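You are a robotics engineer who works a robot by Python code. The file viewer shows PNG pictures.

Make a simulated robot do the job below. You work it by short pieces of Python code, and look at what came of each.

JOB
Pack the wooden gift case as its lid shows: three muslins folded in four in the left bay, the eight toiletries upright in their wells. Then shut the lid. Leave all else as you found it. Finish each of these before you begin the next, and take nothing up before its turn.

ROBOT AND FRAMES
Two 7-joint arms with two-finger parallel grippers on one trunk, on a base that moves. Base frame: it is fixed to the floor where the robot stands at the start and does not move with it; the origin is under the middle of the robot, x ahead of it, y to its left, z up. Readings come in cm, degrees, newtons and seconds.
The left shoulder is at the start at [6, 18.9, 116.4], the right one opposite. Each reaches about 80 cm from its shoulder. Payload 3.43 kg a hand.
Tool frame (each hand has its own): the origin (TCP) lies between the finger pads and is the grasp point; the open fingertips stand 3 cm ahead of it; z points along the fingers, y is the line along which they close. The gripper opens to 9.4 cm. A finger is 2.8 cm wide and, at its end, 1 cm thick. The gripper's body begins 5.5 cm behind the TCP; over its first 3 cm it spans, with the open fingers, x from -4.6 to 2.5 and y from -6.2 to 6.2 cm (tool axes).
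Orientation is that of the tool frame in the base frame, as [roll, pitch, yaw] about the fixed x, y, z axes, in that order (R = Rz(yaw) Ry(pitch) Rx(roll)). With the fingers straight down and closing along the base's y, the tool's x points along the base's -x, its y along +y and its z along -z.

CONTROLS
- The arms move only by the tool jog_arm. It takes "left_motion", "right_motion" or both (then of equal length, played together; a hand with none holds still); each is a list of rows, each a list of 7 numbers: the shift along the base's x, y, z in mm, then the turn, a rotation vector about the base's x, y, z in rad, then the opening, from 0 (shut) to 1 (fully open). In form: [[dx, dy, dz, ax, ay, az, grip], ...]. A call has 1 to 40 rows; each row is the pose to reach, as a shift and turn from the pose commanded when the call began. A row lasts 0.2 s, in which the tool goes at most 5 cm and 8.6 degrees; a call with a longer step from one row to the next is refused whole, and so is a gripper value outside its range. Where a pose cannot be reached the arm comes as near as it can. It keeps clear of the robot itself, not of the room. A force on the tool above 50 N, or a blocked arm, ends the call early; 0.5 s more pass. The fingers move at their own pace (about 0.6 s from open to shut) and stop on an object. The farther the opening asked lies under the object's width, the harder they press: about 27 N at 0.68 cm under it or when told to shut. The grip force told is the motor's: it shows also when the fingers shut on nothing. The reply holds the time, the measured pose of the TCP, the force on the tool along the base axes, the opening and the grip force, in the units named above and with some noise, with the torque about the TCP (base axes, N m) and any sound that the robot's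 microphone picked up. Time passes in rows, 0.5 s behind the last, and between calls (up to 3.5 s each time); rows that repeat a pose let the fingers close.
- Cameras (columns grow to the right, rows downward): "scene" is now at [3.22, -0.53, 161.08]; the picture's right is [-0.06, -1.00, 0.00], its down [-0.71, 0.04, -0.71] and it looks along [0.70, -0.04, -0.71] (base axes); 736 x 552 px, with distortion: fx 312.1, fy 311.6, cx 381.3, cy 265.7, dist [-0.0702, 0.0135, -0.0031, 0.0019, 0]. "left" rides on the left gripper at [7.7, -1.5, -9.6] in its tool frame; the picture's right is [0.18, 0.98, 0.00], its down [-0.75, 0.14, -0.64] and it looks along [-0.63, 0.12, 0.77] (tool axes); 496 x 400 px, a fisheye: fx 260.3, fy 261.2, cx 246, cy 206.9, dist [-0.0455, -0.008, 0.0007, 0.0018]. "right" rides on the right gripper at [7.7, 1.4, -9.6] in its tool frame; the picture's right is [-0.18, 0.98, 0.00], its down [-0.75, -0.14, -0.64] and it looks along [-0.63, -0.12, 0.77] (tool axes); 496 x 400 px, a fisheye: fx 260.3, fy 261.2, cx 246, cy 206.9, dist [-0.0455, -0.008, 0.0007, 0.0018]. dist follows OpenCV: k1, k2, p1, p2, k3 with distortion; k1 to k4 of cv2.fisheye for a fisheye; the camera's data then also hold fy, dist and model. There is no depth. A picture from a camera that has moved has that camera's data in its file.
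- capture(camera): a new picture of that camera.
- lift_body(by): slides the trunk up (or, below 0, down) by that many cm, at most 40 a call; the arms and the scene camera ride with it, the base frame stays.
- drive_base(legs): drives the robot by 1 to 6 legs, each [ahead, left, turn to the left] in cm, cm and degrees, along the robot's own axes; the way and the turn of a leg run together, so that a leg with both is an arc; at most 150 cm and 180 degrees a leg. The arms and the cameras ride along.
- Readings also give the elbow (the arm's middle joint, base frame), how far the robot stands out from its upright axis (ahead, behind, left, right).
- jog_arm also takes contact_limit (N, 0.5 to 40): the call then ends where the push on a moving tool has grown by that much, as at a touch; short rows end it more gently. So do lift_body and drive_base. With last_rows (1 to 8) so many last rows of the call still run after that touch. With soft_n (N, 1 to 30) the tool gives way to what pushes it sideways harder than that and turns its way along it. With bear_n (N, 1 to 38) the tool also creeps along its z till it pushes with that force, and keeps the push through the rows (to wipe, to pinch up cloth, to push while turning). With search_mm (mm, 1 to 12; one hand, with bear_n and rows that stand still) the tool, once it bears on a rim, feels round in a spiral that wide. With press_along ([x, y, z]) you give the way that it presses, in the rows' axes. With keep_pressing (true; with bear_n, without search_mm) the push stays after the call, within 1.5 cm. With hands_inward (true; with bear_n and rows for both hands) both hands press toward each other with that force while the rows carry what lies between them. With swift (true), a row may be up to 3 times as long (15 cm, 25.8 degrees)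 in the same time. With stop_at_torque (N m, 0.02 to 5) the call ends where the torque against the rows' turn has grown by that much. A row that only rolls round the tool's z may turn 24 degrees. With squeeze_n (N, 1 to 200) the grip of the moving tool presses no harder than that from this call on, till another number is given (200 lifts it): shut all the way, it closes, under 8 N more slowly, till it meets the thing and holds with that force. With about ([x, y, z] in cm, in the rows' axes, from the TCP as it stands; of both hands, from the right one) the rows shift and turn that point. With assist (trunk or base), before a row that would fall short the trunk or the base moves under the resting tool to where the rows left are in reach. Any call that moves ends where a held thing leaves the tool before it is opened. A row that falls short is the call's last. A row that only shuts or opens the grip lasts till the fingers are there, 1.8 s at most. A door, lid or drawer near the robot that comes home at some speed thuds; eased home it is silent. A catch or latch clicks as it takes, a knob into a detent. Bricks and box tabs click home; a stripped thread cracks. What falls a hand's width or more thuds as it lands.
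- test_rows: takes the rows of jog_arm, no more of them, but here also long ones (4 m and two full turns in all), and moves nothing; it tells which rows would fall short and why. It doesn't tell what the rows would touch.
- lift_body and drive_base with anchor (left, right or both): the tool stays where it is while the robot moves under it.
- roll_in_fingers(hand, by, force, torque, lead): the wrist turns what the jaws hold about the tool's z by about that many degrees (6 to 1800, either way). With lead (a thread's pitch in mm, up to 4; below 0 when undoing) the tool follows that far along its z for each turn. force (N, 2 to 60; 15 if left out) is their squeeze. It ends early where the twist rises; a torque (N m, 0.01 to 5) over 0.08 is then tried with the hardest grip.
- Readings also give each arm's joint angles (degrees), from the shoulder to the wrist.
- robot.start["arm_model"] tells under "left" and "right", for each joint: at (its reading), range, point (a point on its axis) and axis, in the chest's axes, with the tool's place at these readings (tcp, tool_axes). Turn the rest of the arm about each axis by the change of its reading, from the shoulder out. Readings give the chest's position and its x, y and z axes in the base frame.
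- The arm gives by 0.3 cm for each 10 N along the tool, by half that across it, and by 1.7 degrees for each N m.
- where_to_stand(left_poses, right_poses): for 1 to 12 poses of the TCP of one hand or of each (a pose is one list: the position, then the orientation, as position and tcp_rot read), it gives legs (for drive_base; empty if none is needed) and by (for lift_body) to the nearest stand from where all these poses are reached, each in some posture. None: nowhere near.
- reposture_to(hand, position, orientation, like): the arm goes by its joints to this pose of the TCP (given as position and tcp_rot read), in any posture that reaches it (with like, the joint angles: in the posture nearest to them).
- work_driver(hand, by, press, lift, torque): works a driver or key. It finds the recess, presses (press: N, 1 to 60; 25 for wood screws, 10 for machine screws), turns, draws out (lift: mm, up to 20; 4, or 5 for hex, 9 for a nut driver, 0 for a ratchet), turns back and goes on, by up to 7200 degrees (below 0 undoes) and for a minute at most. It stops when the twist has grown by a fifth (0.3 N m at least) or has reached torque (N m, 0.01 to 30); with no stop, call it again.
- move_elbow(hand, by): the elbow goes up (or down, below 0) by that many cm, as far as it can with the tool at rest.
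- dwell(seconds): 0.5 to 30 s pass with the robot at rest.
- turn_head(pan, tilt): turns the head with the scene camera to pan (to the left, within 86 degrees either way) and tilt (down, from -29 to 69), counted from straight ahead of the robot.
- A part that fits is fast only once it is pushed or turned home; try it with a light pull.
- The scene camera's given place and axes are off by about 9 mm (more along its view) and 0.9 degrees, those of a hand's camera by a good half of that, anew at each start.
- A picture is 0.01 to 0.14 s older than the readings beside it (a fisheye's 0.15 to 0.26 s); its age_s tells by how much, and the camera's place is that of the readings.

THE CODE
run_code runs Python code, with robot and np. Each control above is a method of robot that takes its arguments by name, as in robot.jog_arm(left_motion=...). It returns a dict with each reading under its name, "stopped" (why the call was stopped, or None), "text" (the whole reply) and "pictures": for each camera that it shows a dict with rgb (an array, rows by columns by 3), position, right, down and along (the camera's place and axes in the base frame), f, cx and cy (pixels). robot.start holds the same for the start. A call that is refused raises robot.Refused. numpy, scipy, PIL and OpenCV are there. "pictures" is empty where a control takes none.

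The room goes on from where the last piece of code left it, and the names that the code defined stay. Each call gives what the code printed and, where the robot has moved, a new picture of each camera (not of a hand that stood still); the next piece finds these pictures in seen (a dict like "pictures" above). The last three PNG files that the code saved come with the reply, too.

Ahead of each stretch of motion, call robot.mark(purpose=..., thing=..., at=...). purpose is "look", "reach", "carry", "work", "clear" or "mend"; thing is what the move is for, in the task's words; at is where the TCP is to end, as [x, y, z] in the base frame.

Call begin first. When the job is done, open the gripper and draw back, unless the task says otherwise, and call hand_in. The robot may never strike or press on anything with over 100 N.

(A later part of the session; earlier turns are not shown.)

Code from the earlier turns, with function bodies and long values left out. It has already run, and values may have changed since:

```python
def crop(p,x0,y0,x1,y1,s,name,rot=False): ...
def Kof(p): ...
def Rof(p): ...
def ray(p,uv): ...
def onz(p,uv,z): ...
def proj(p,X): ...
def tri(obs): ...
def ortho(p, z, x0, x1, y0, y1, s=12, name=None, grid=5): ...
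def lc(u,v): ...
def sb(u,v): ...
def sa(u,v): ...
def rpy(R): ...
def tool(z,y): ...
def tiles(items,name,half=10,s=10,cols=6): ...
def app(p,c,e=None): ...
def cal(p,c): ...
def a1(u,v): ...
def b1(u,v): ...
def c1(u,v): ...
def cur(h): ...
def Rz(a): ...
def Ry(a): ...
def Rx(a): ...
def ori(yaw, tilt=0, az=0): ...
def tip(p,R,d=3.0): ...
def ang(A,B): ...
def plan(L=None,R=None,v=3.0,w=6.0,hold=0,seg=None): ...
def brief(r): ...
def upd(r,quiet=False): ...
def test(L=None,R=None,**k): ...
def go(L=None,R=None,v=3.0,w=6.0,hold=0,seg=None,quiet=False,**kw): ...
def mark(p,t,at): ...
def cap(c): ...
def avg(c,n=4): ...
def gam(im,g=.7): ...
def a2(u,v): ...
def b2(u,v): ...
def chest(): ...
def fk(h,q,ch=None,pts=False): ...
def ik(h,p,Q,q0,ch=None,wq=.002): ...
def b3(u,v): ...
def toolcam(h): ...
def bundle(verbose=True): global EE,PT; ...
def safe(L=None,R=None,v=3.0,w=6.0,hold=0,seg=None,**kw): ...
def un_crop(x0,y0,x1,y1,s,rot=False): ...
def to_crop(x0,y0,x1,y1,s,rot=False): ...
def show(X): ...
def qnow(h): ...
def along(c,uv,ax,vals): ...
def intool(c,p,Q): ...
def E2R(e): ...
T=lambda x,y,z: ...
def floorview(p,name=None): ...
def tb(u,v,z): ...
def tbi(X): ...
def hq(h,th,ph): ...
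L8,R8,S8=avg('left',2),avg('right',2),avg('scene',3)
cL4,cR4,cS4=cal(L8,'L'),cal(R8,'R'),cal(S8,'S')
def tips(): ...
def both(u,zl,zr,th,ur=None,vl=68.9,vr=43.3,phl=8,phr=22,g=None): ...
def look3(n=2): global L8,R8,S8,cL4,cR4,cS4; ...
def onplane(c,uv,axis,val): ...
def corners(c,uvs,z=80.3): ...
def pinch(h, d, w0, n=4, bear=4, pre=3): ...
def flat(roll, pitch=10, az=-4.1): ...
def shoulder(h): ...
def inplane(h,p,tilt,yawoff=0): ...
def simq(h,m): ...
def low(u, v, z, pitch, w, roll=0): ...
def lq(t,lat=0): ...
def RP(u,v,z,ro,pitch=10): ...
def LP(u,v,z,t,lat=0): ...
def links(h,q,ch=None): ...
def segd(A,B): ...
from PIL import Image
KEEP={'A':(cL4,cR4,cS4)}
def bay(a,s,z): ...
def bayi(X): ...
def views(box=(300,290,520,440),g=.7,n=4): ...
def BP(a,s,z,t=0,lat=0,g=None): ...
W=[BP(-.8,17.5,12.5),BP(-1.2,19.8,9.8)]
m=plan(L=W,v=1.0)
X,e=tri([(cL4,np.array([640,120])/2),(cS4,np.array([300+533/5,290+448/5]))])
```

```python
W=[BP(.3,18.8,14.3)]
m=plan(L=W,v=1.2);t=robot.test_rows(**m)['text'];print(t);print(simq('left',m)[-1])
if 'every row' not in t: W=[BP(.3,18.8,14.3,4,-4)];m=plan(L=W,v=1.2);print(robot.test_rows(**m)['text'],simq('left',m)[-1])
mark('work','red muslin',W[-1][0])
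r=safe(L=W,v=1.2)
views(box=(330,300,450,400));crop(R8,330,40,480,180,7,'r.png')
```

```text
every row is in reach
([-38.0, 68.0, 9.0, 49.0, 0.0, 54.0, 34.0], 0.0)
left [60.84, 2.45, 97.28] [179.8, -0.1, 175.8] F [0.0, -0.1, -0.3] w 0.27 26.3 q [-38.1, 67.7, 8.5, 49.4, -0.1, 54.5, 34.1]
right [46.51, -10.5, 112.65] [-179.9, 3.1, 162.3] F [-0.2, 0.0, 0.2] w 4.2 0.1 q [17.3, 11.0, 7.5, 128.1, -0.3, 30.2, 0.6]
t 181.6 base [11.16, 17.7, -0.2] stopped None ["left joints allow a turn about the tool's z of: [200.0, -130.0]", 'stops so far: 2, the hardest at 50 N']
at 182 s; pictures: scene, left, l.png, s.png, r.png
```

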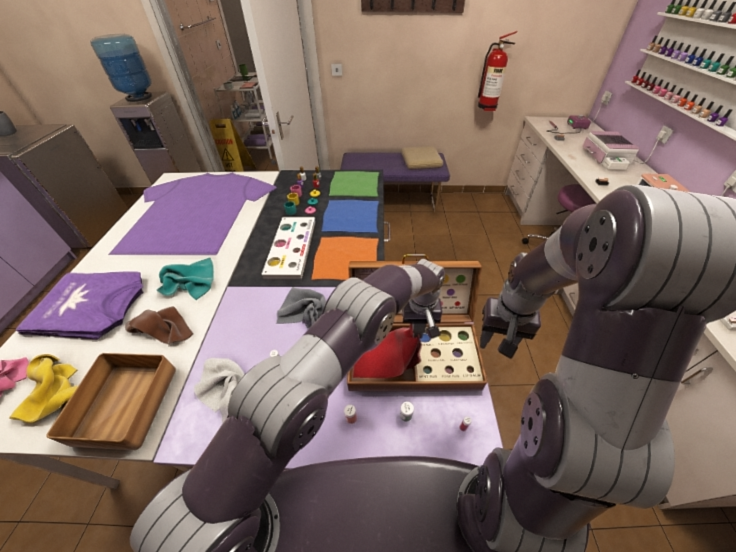

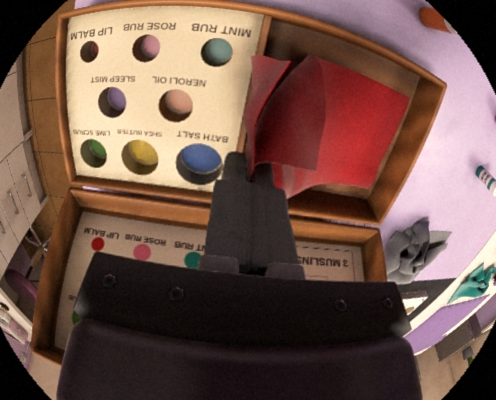

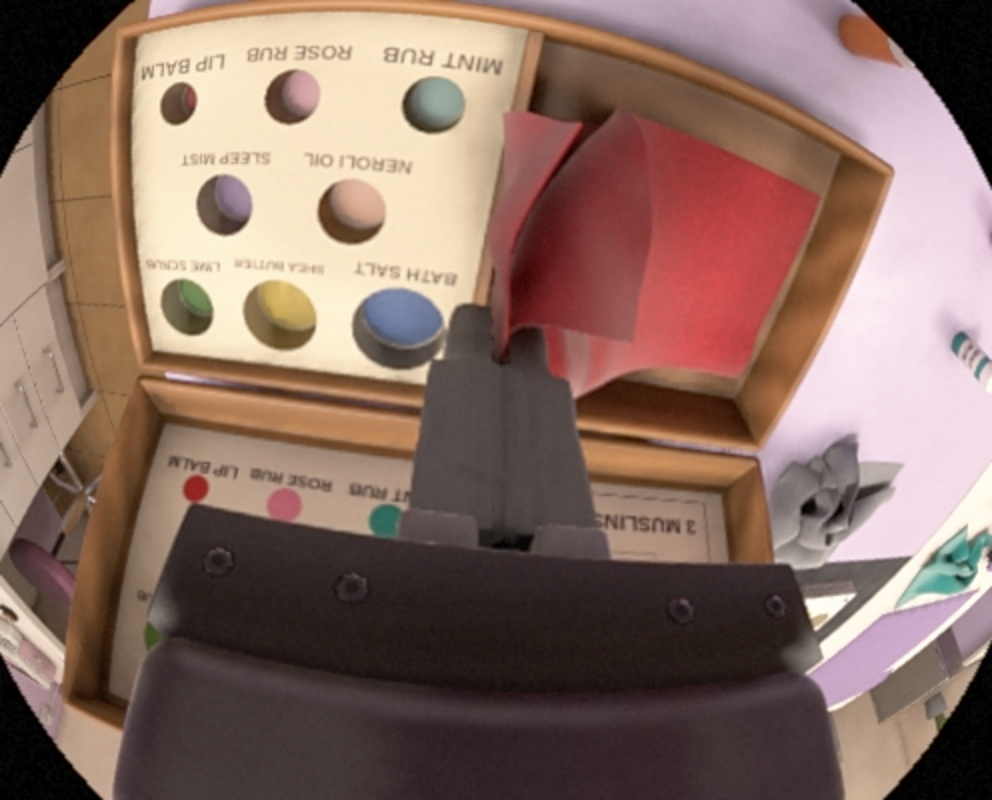

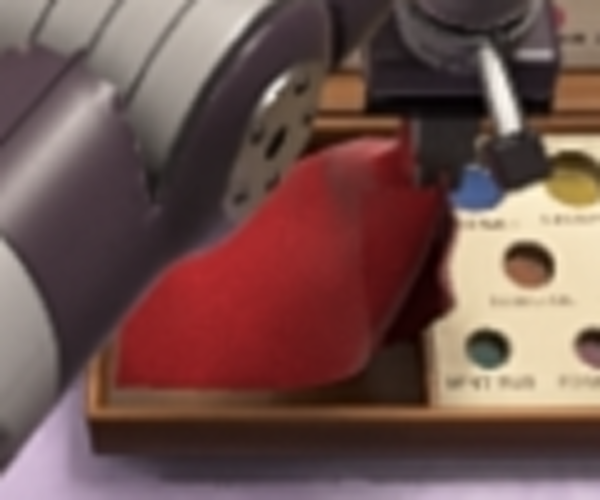

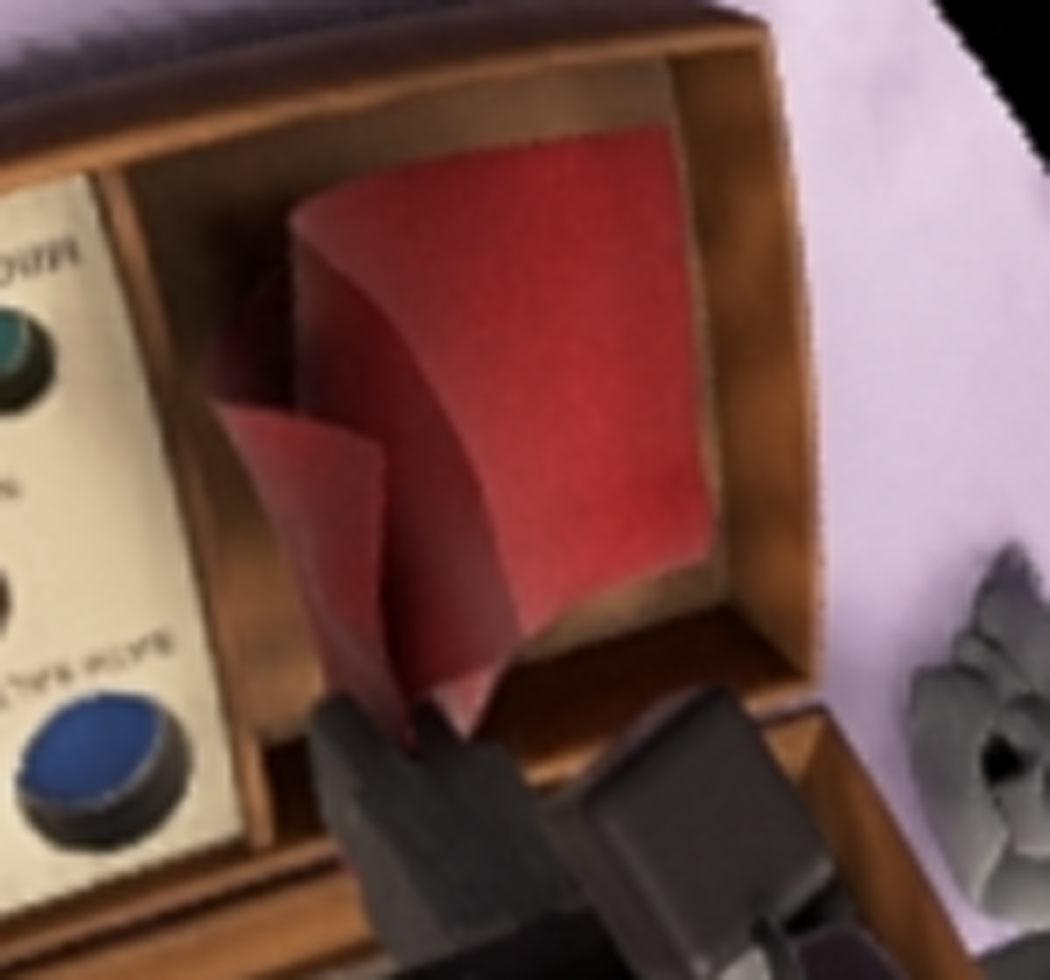

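```python
W=[BP(.3,20.3,14.6,3,-3),BP(.3,15.5,13.3),BP(-.3,11.6,11.6),BP(-1.2,8.0,9.2)]
m=plan(L=W,v=1.2);t=robot.test_rows(**m)['text'];print(t)
if 'every row' not in t: W[0]=BP(.3,20.3,14.6,3,3);m=plan(L=W,v=1.2);print(robot.test_rows(**m)['text'])
mark('work','red muslin',W[-1][0])
r=safe(L=W,v=1.2)
views(box=(330,300,450,400));crop(R8,330,40,480,180,7,'r.png')
```

```text
every row is in reach
left [60.0, 13.3, 92.2] [180.0, 0.2, 176.3] F [0.2, 0.1, -0.1] w 0.27 27.1 q [-28.6, 57.3, 20.9, 66.3, -0.2, 35.3, 25.2]
right [46.51, -10.49, 112.65] [-179.9, 3.1, 162.3] F [-0.3, 0.1, -0.3] w 4.2 0.0 q [17.3, 11.0, 7.5, 128.1, -0.3, 30.2, 0.5]
t 184.7 base [11.16, 17.7, -0.2] stopped None ["left joints allow a turn about the tool's z of: [190.0, -140.0]", 'stops so far: 2, the hardest at 50 N']
at 185 s; pictures: scene, left, l.png, s.png, r.png
```

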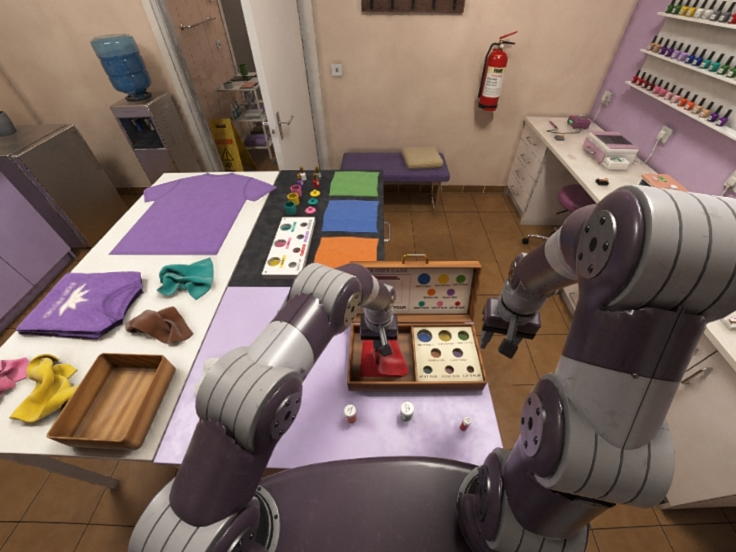

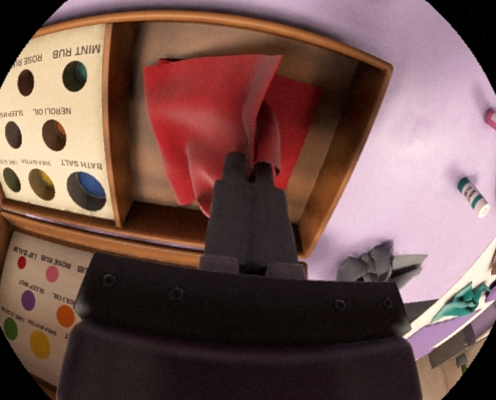

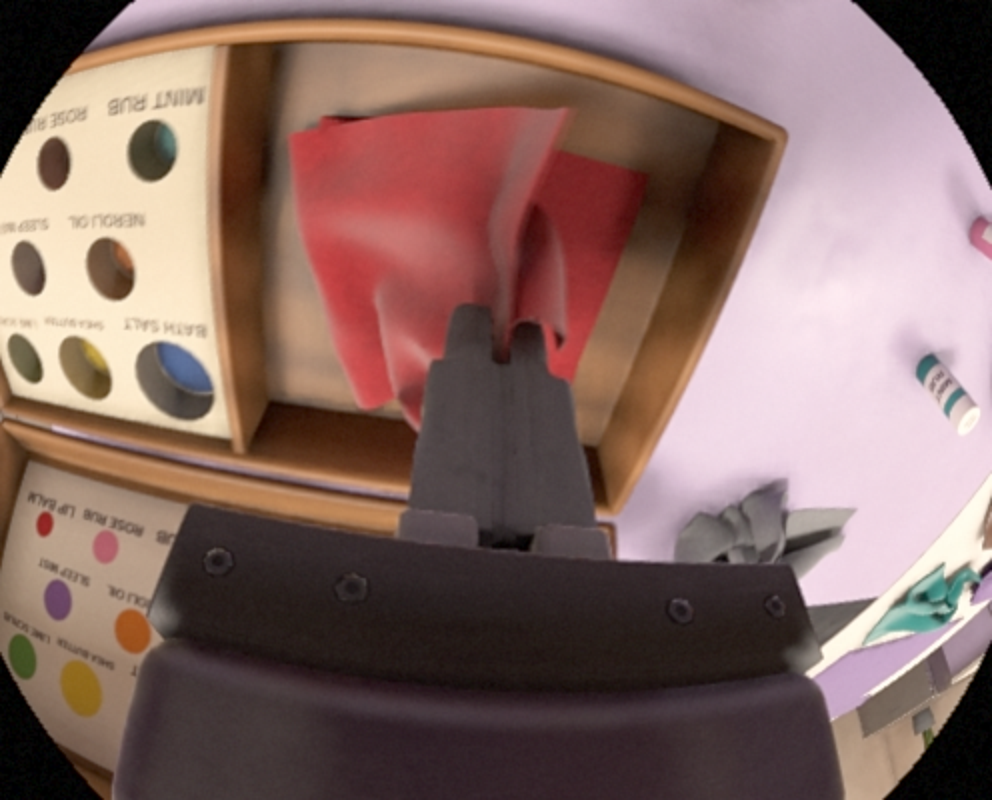

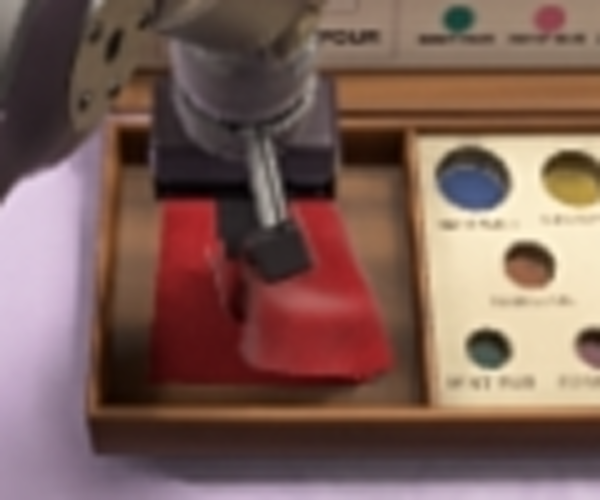

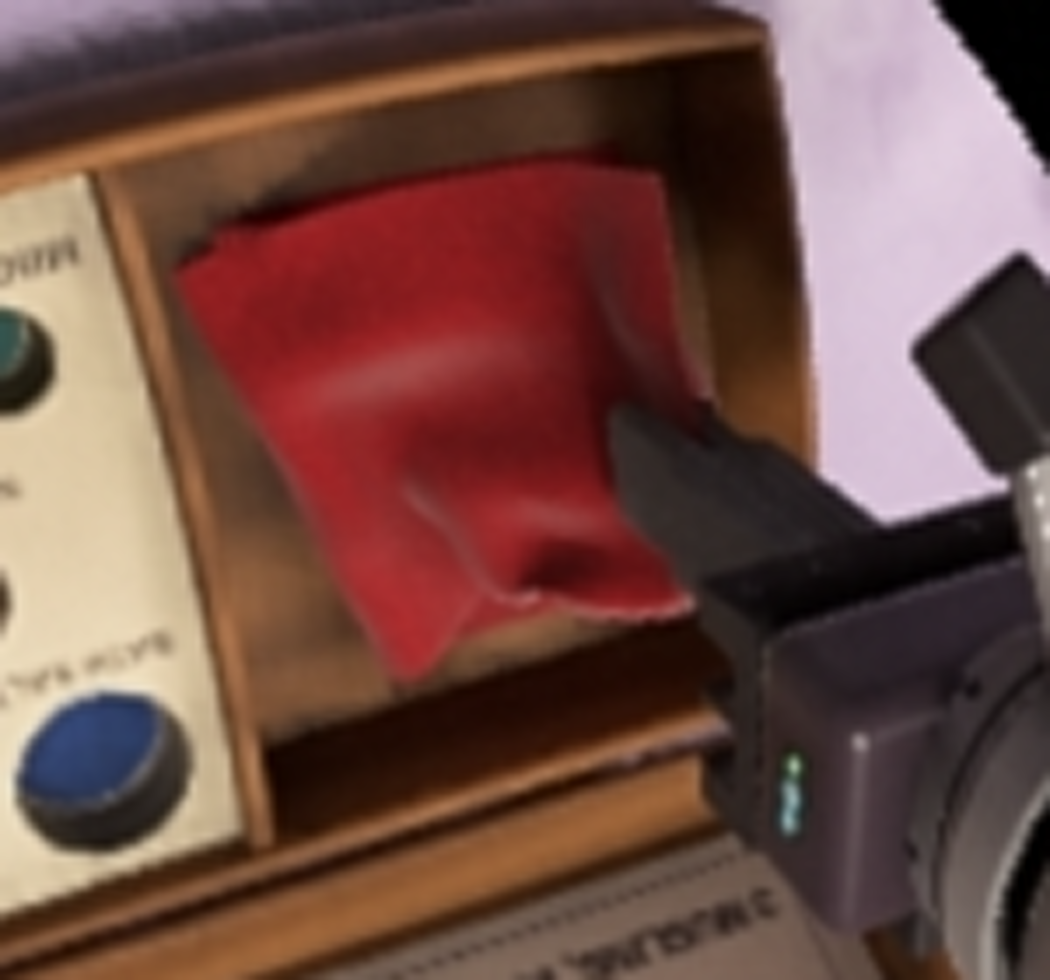

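```python
look3(10)
def zoom(P,box,s,name,g=.6):
    im=np.uint8(255*(np.clip(P['rgb'],0,255)/255.)**g);x0,y0,x1,y1=box
    Image.fromarray(im).crop(box).resize(((x1-x0)*s,(y1-y0)*s),Image.BICUBIC).save(name)
zoom(L8,(200,40,340,220),6,'l.png');zoom(S8,(350,325,420,385),14,'s.png')
print(bayi(onz(cL4,np.array([646,173])/2,81.1)),bayi(onz(cL4,np.array([290,137])/2,81.6)),bayi(onz(cL4,np.array([362,408])/2,81.6)))
```

```text
[-5.9  2.5  1.1] [-5.1 16.8  1.6] [ 8.3 12.8  1.6]
at 185 s; pictures: l.png, s.png
```

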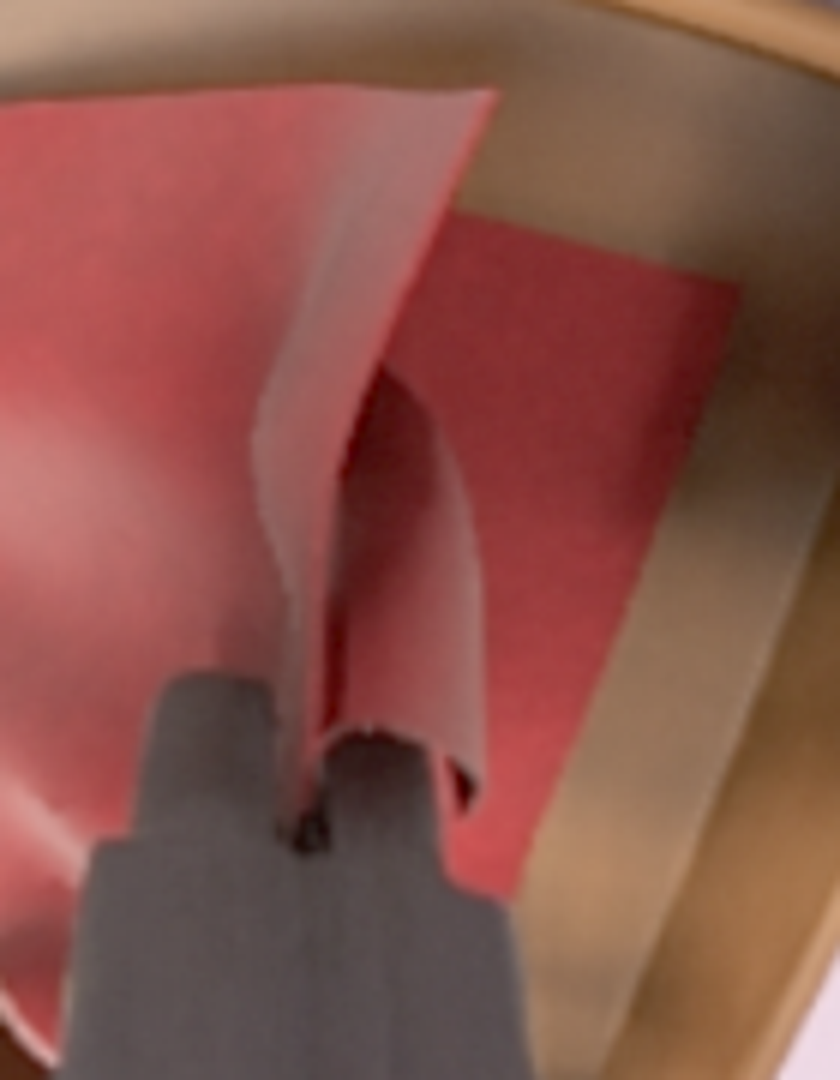

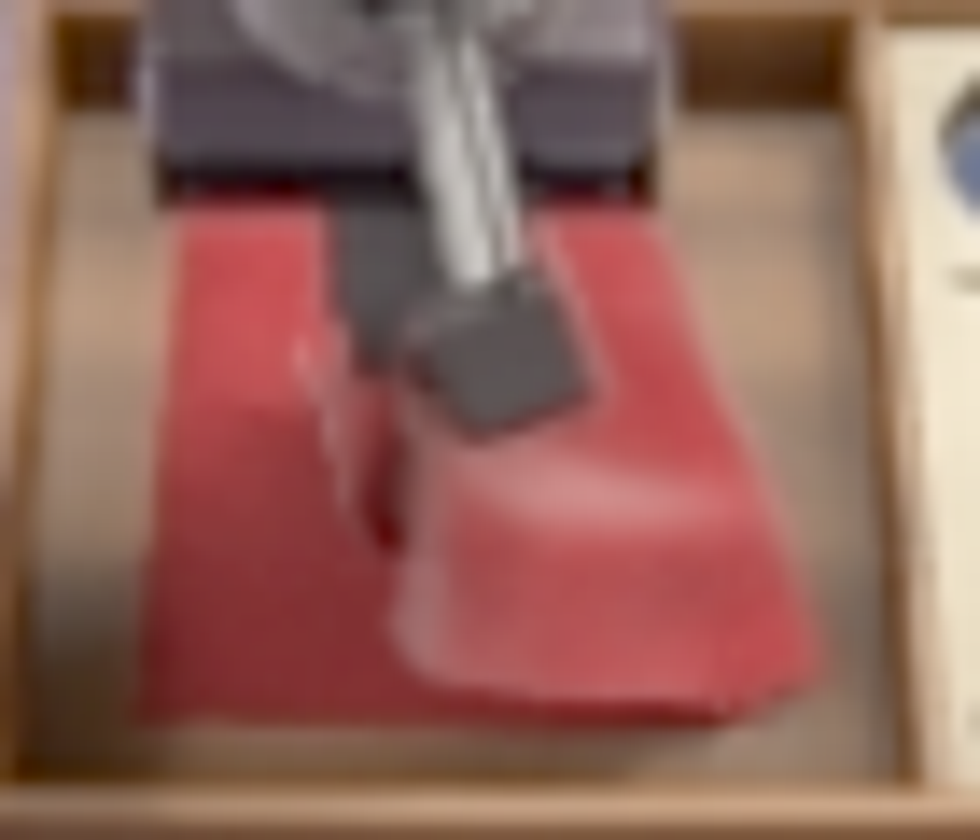

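```python
W=[BP(-3.6,5.8,7),BP(-4.4,4.8,4.4)]
mark('work','red muslin',W[-1][0])
r=safe(L=W,v=1.2)
look3(8);zoom(L8,(140,20,380,240),4,'l.png');zoom(S8,(345,325,425,395),12,'s.png');zoom(R8,(330,40,480,180),7,'r.png')
```

```text
left [57.19, 16.68, 87.38] [179.9, -0.3, 175.8] F [-0.2, 0.2, 0.0] w 0.27 27.1 q [-26.4, 57.8, 26.4, 70.5, 0.1, 25.5, 22.2]
right [46.52, -10.48, 112.65] [-179.9, 3.1, 162.3] F [-0.3, -0.1, -0.3] w 4.2 0.0 q [17.3, 11.0, 7.5, 128.1, -0.3, 30.2, 0.6]
t 186.6 base [11.16, 17.7, -0.2] stopped None ["left joints allow a turn about the tool's z of: [190.0, -150.0]", 'stops so far: 2, the hardest at 50 N']
at 187 s; pictures: scene, left, l.png, s.png, r.png
```

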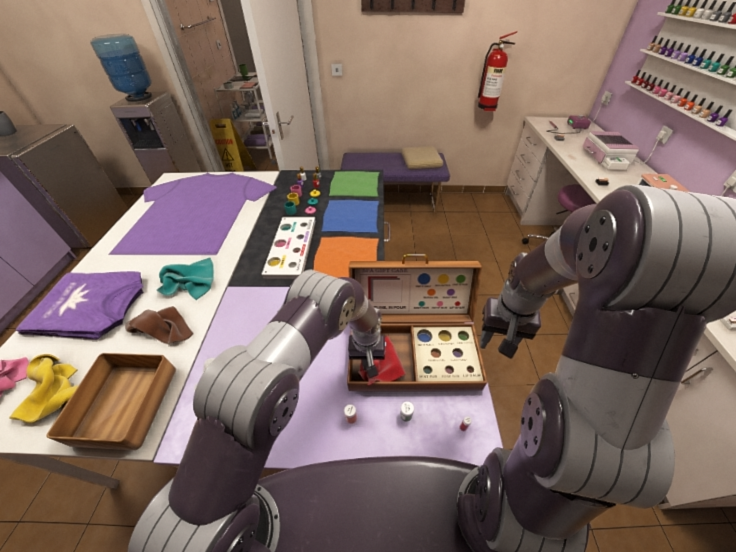

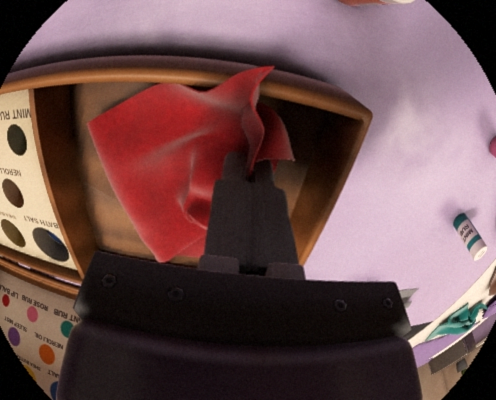

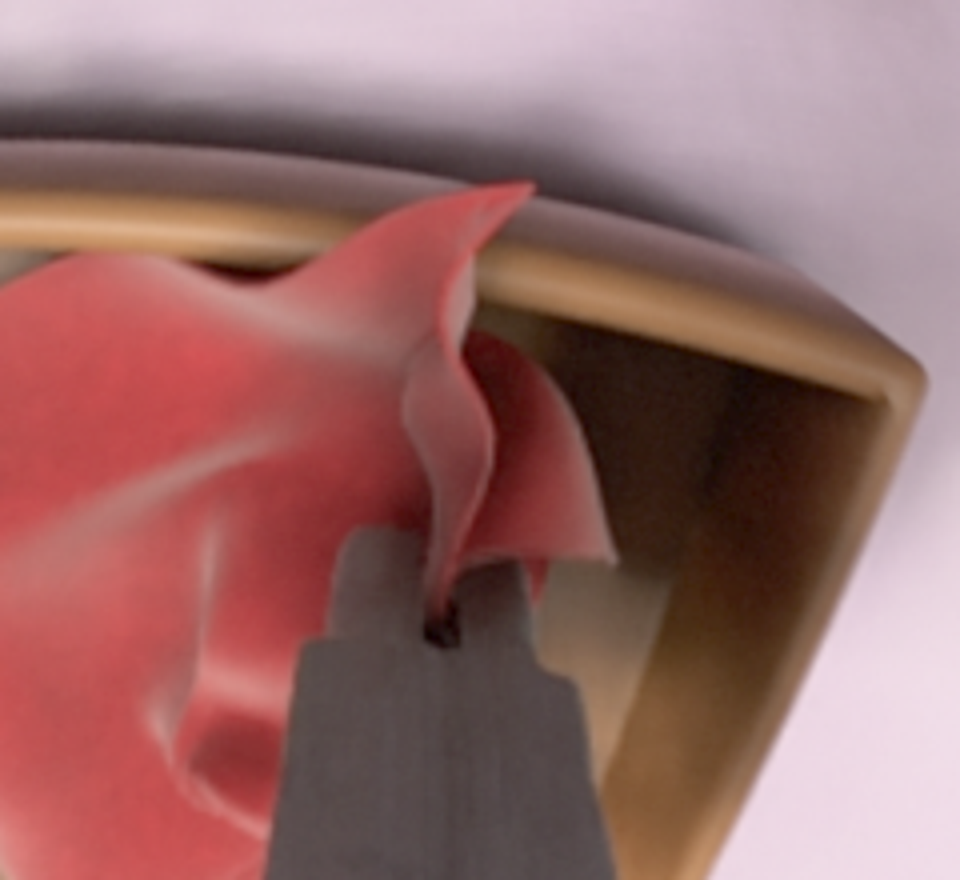

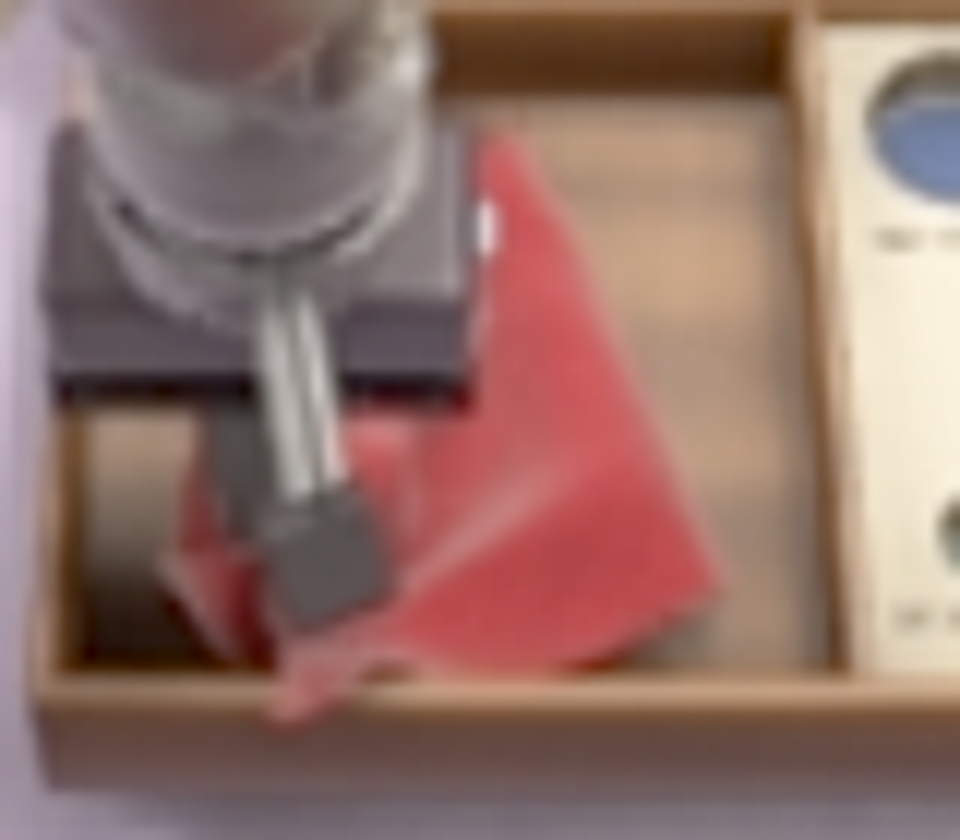

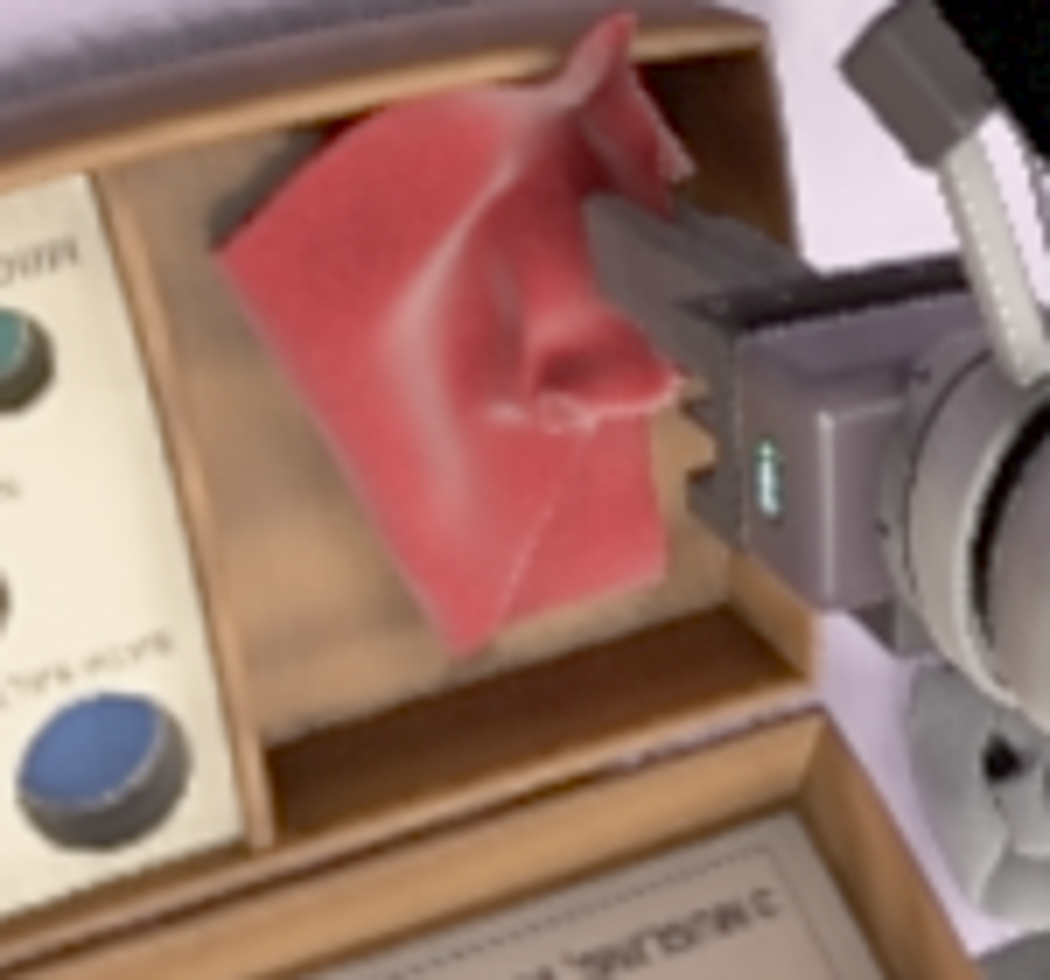

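```python
W=[BP(-1.5,5.4,3.3),BP(1.0,5.8,2.6)]
mark('work','red muslin',W[-1][0])
r=safe(L=W,v=1.0)
def v3(n=8):
    look3(n);zoom(L8,(70,20,390,280),3,'l.png');zoom(S8,(345,320,425,395),12,'s.png');zoom(R8,(330,40,480,180),7,'r.png')
v3()
```

```text
left [62.43, 15.33, 85.63] [-179.8, 0.2, 175.8] F [-0.2, 0.1, 0.1] w 0.27 27.2 q [-25.1, 70.8, 18.3, 55.5, 0.2, 35.0, 20.8]
right [46.5, -10.49, 112.65] [-179.9, 3.1, 162.3] F [-0.1, 0.3, -0.1] w 4.2 0.0 q [17.3, 11.0, 7.5, 128.1, -0.3, 30.2, 0.5]
t 188.8 base [11.16, 17.7, -0.2] stopped None ["left joints allow a turn about the tool's z of: [190.0, -150.0]", 'stops so far: 2, the hardest at 50 N']
at 189 s; pictures: scene, left, l.png, s.png, r.png
```

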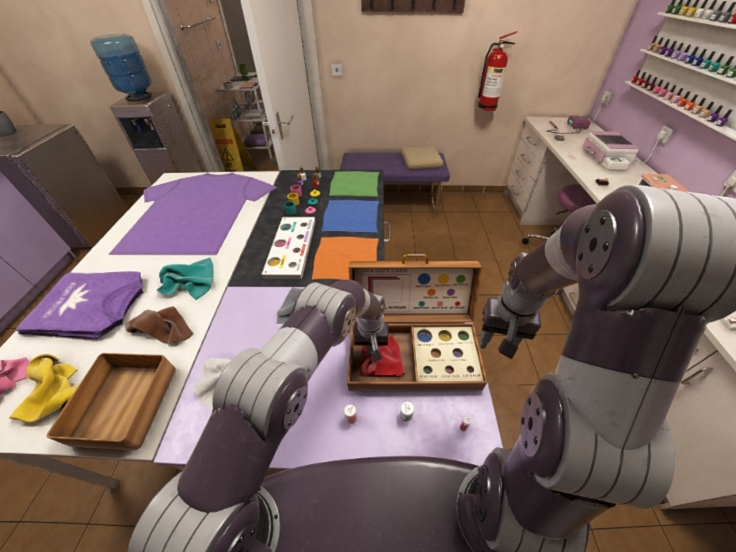

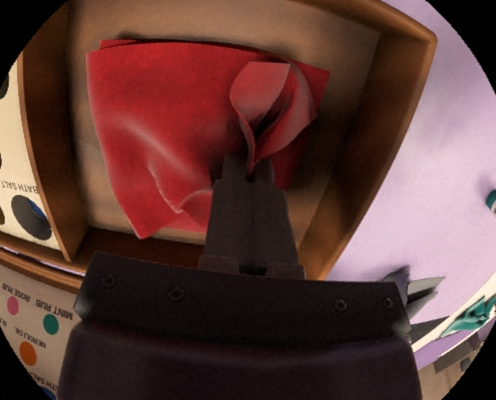

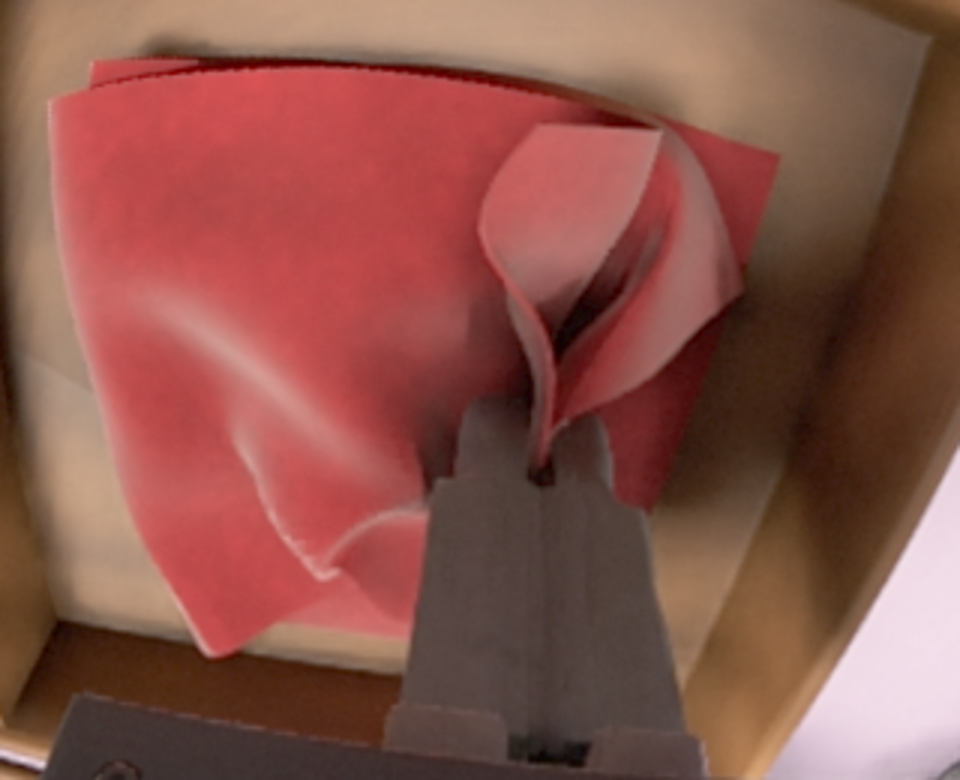

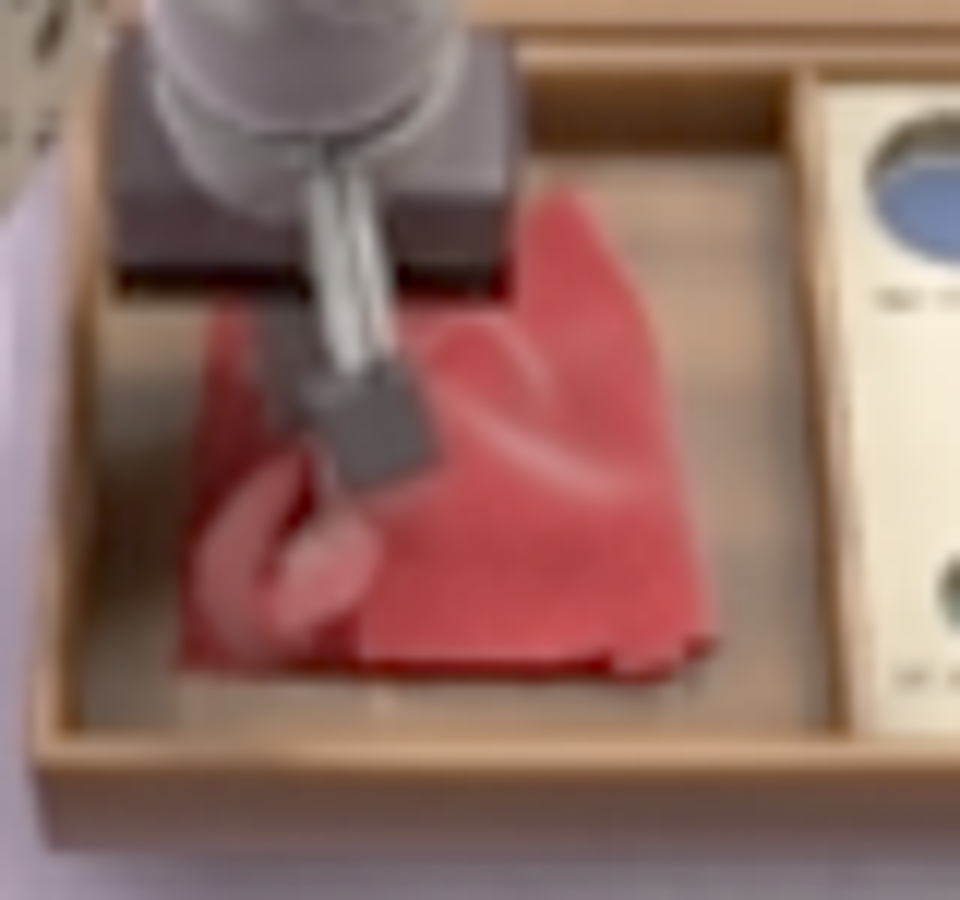

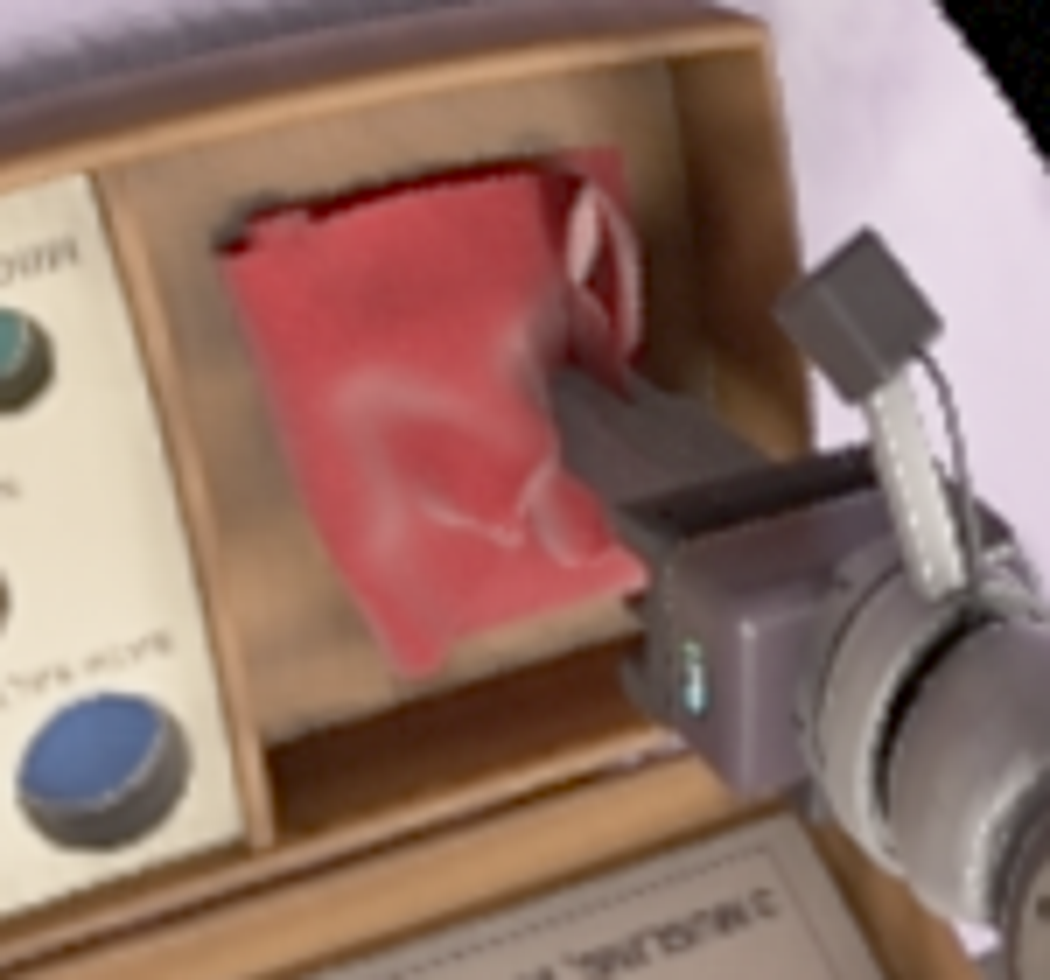

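```python
fl=lambda x,y:np.array([70+x/3,20+y/3]);fr=lambda x,y:np.array([330+x/7,40+y/7]);fs=lambda x,y:np.array([345+x/12,320+y/12])
def T(n,*o):
    X,e=tri(list(o));print(n,bayi(X),np.abs(e).max())
T('hem near',(cL4,fl(779,156)),(cR4,fr(620,150)),(cS4,fs(178,670)))
T('fold near',(cL4,fl(50,103)),(cR4,fr(222,258)),(cS4,fs(716,640)))
T('fold far',(cL4,fl(215,657)),(cR4,fr(418,676)),(cS4,fs(560,185)))
T('peak',(cL4,fl(323,576)),(cR4,fr(513,542)),(cS4,fs(505,315)))
T('inner tip',(cL4,fl(742,292)),(cS4,fs(195,570)))
T('outer tip',(cL4,fl(483,228)),(cS4,fs(380,545)))
print('hem far',bayi(onz(cR4,fr(645,583),81.1)),'hem near',bayi(onz(cR4,fr(620,150),81.1)))
```

```text
hem near [-5.9  2.3  1. ] 4.0
fold near [-5.7 15.5  2.4] 6.8
fold far [ 6.6 12.2  3.3] 4.9
peak [2.1 9.8 4.9] 11.5
inner tip [-3.1  2.5  1. ] 6.6
outer tip [-3.1  7.3  1.7] 0.3
hem far [7.3 3.  1.1] hem near [-5.9  2.1  1.1]
at 189 s; pictures: none, as the robot has not moved
```

```python
W=[BP(.8,9,9),BP(.6,14,13.3),BP(.6,17.8,12.3),BP(.6,17.3,9.8),BP(.7,13,8.4)]
mark('mend','red muslin',W[-1][0])
r=safe(L=W,v=1.5)
v3()
```

```text
left [61.58, 8.14, 91.37] [-180.0, 0.1, 175.8] F [0.1, 0.3, -0.2] w 0.27 26.9 q [-32.6, 67.7, 14.8, 53.5, 0.0, 43.9, 28.5]
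right [46.51, -10.52, 112.64] [-179.9, 3.1, 162.3] F [-0.4, 0.3, -0.3] w 4.2 0.0 q [17.3, 11.0, 7.5, 128.1, -0.3, 30.2, 0.6]
t 192.8 base [11.16, 17.69, -0.2] stopped None ["left joints allow a turn about the tool's z of: [200.0, -140.0]", 'stops so far: 2, the hardest at 50 N']
at 193 s; pictures: scene, left, l.png, s.png, r.png
```

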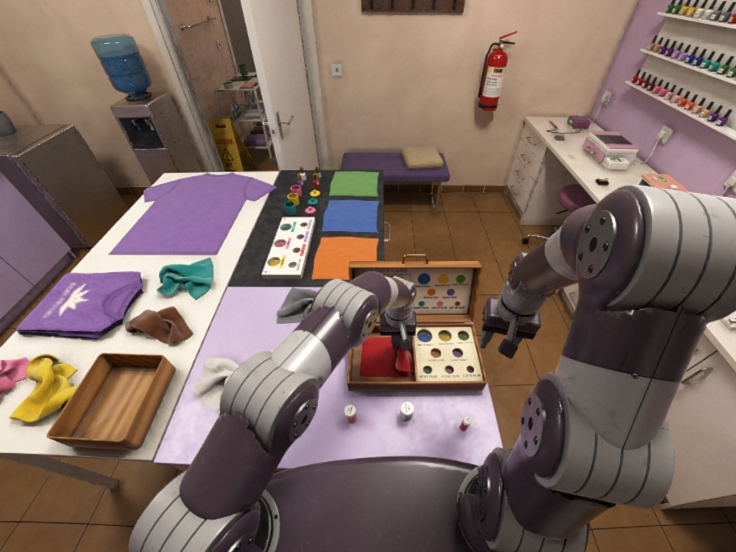

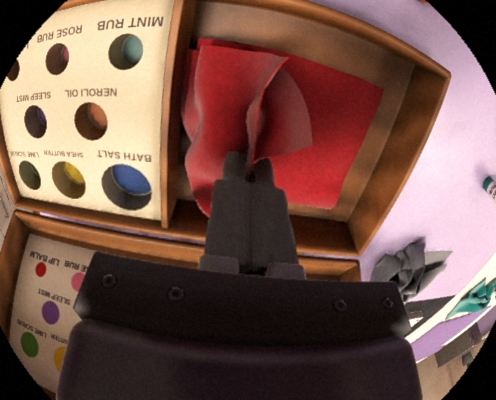

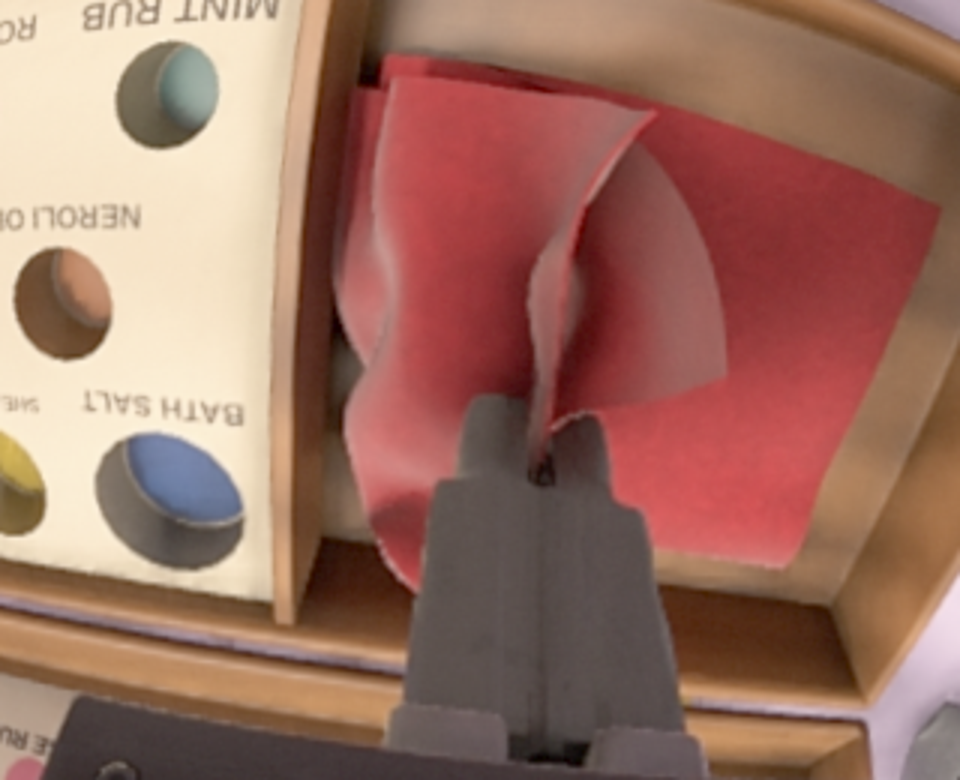

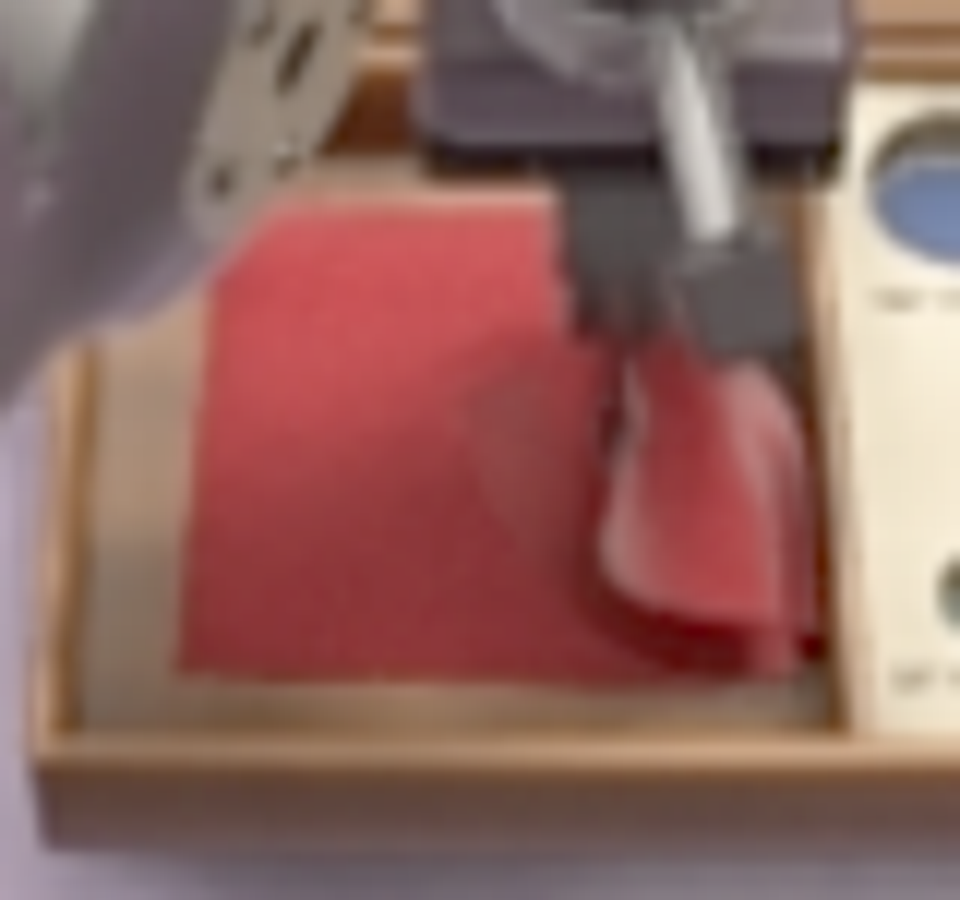

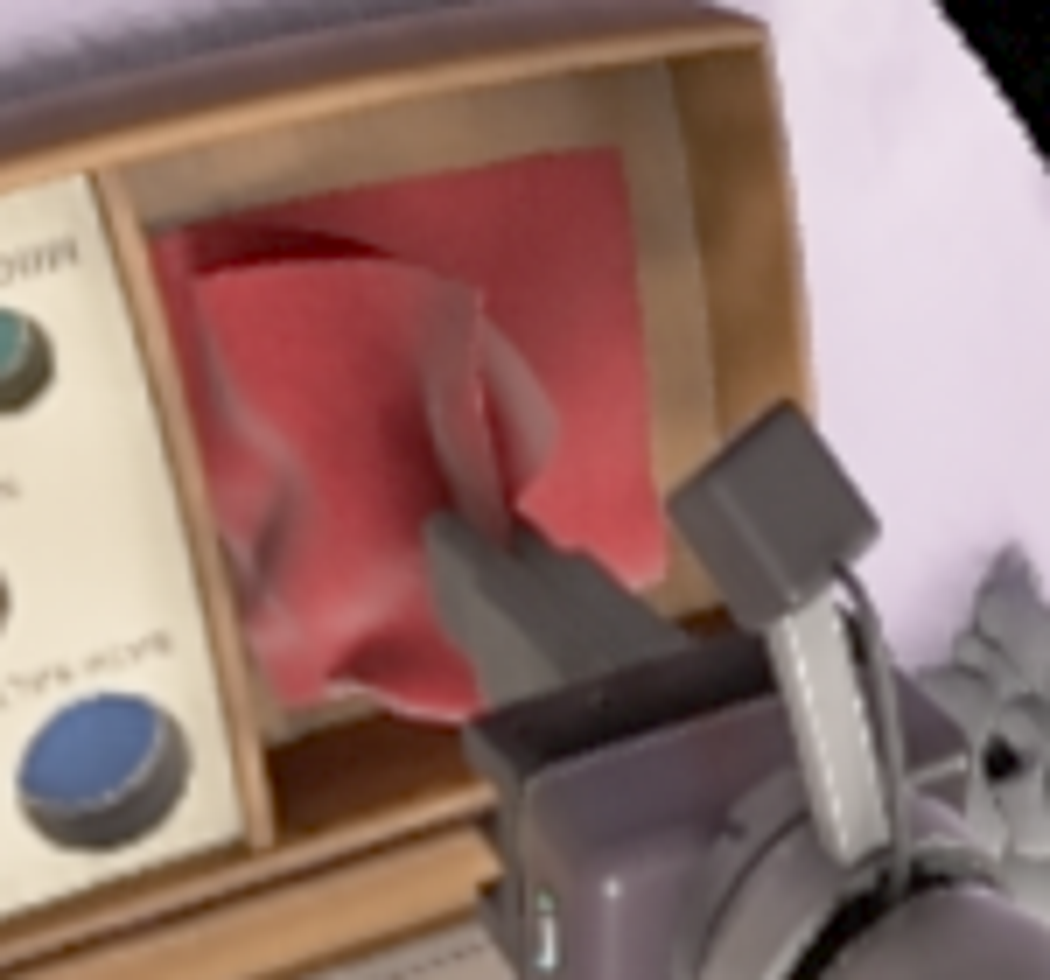

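```python
W=[BP(1.0,9,5.8),BP(1.0,5.4,3.3,0,-10)]
mark('work','red muslin',W[-1][0])
r=safe(L=W,v=1.1)
v3()
```

```text
left [62.56, 16.3, 86.24] [-170.1, -0.3, 176.2] F [-0.1, 0.0, -0.3] w 0.27 27.4 q [-20.1, 66.8, 22.4, 57.7, 18.4, 31.8, 0.7]
right [46.51, -10.48, 112.65] [-179.9, 3.1, 162.3] F [-0.3, 0.2, -0.3] w 4.2 0.1 q [17.4, 11.0, 7.5, 128.1, -0.3, 30.2, 0.5]
t 195.2 base [11.16, 17.69, -0.2] stopped None ["left joints allow a turn about the tool's z of: [170.0, -170.0]", 'stops so far: 2, the hardest at 50 N']
at 195 s; pictures: scene, left, l.png, s.png, r.png
```

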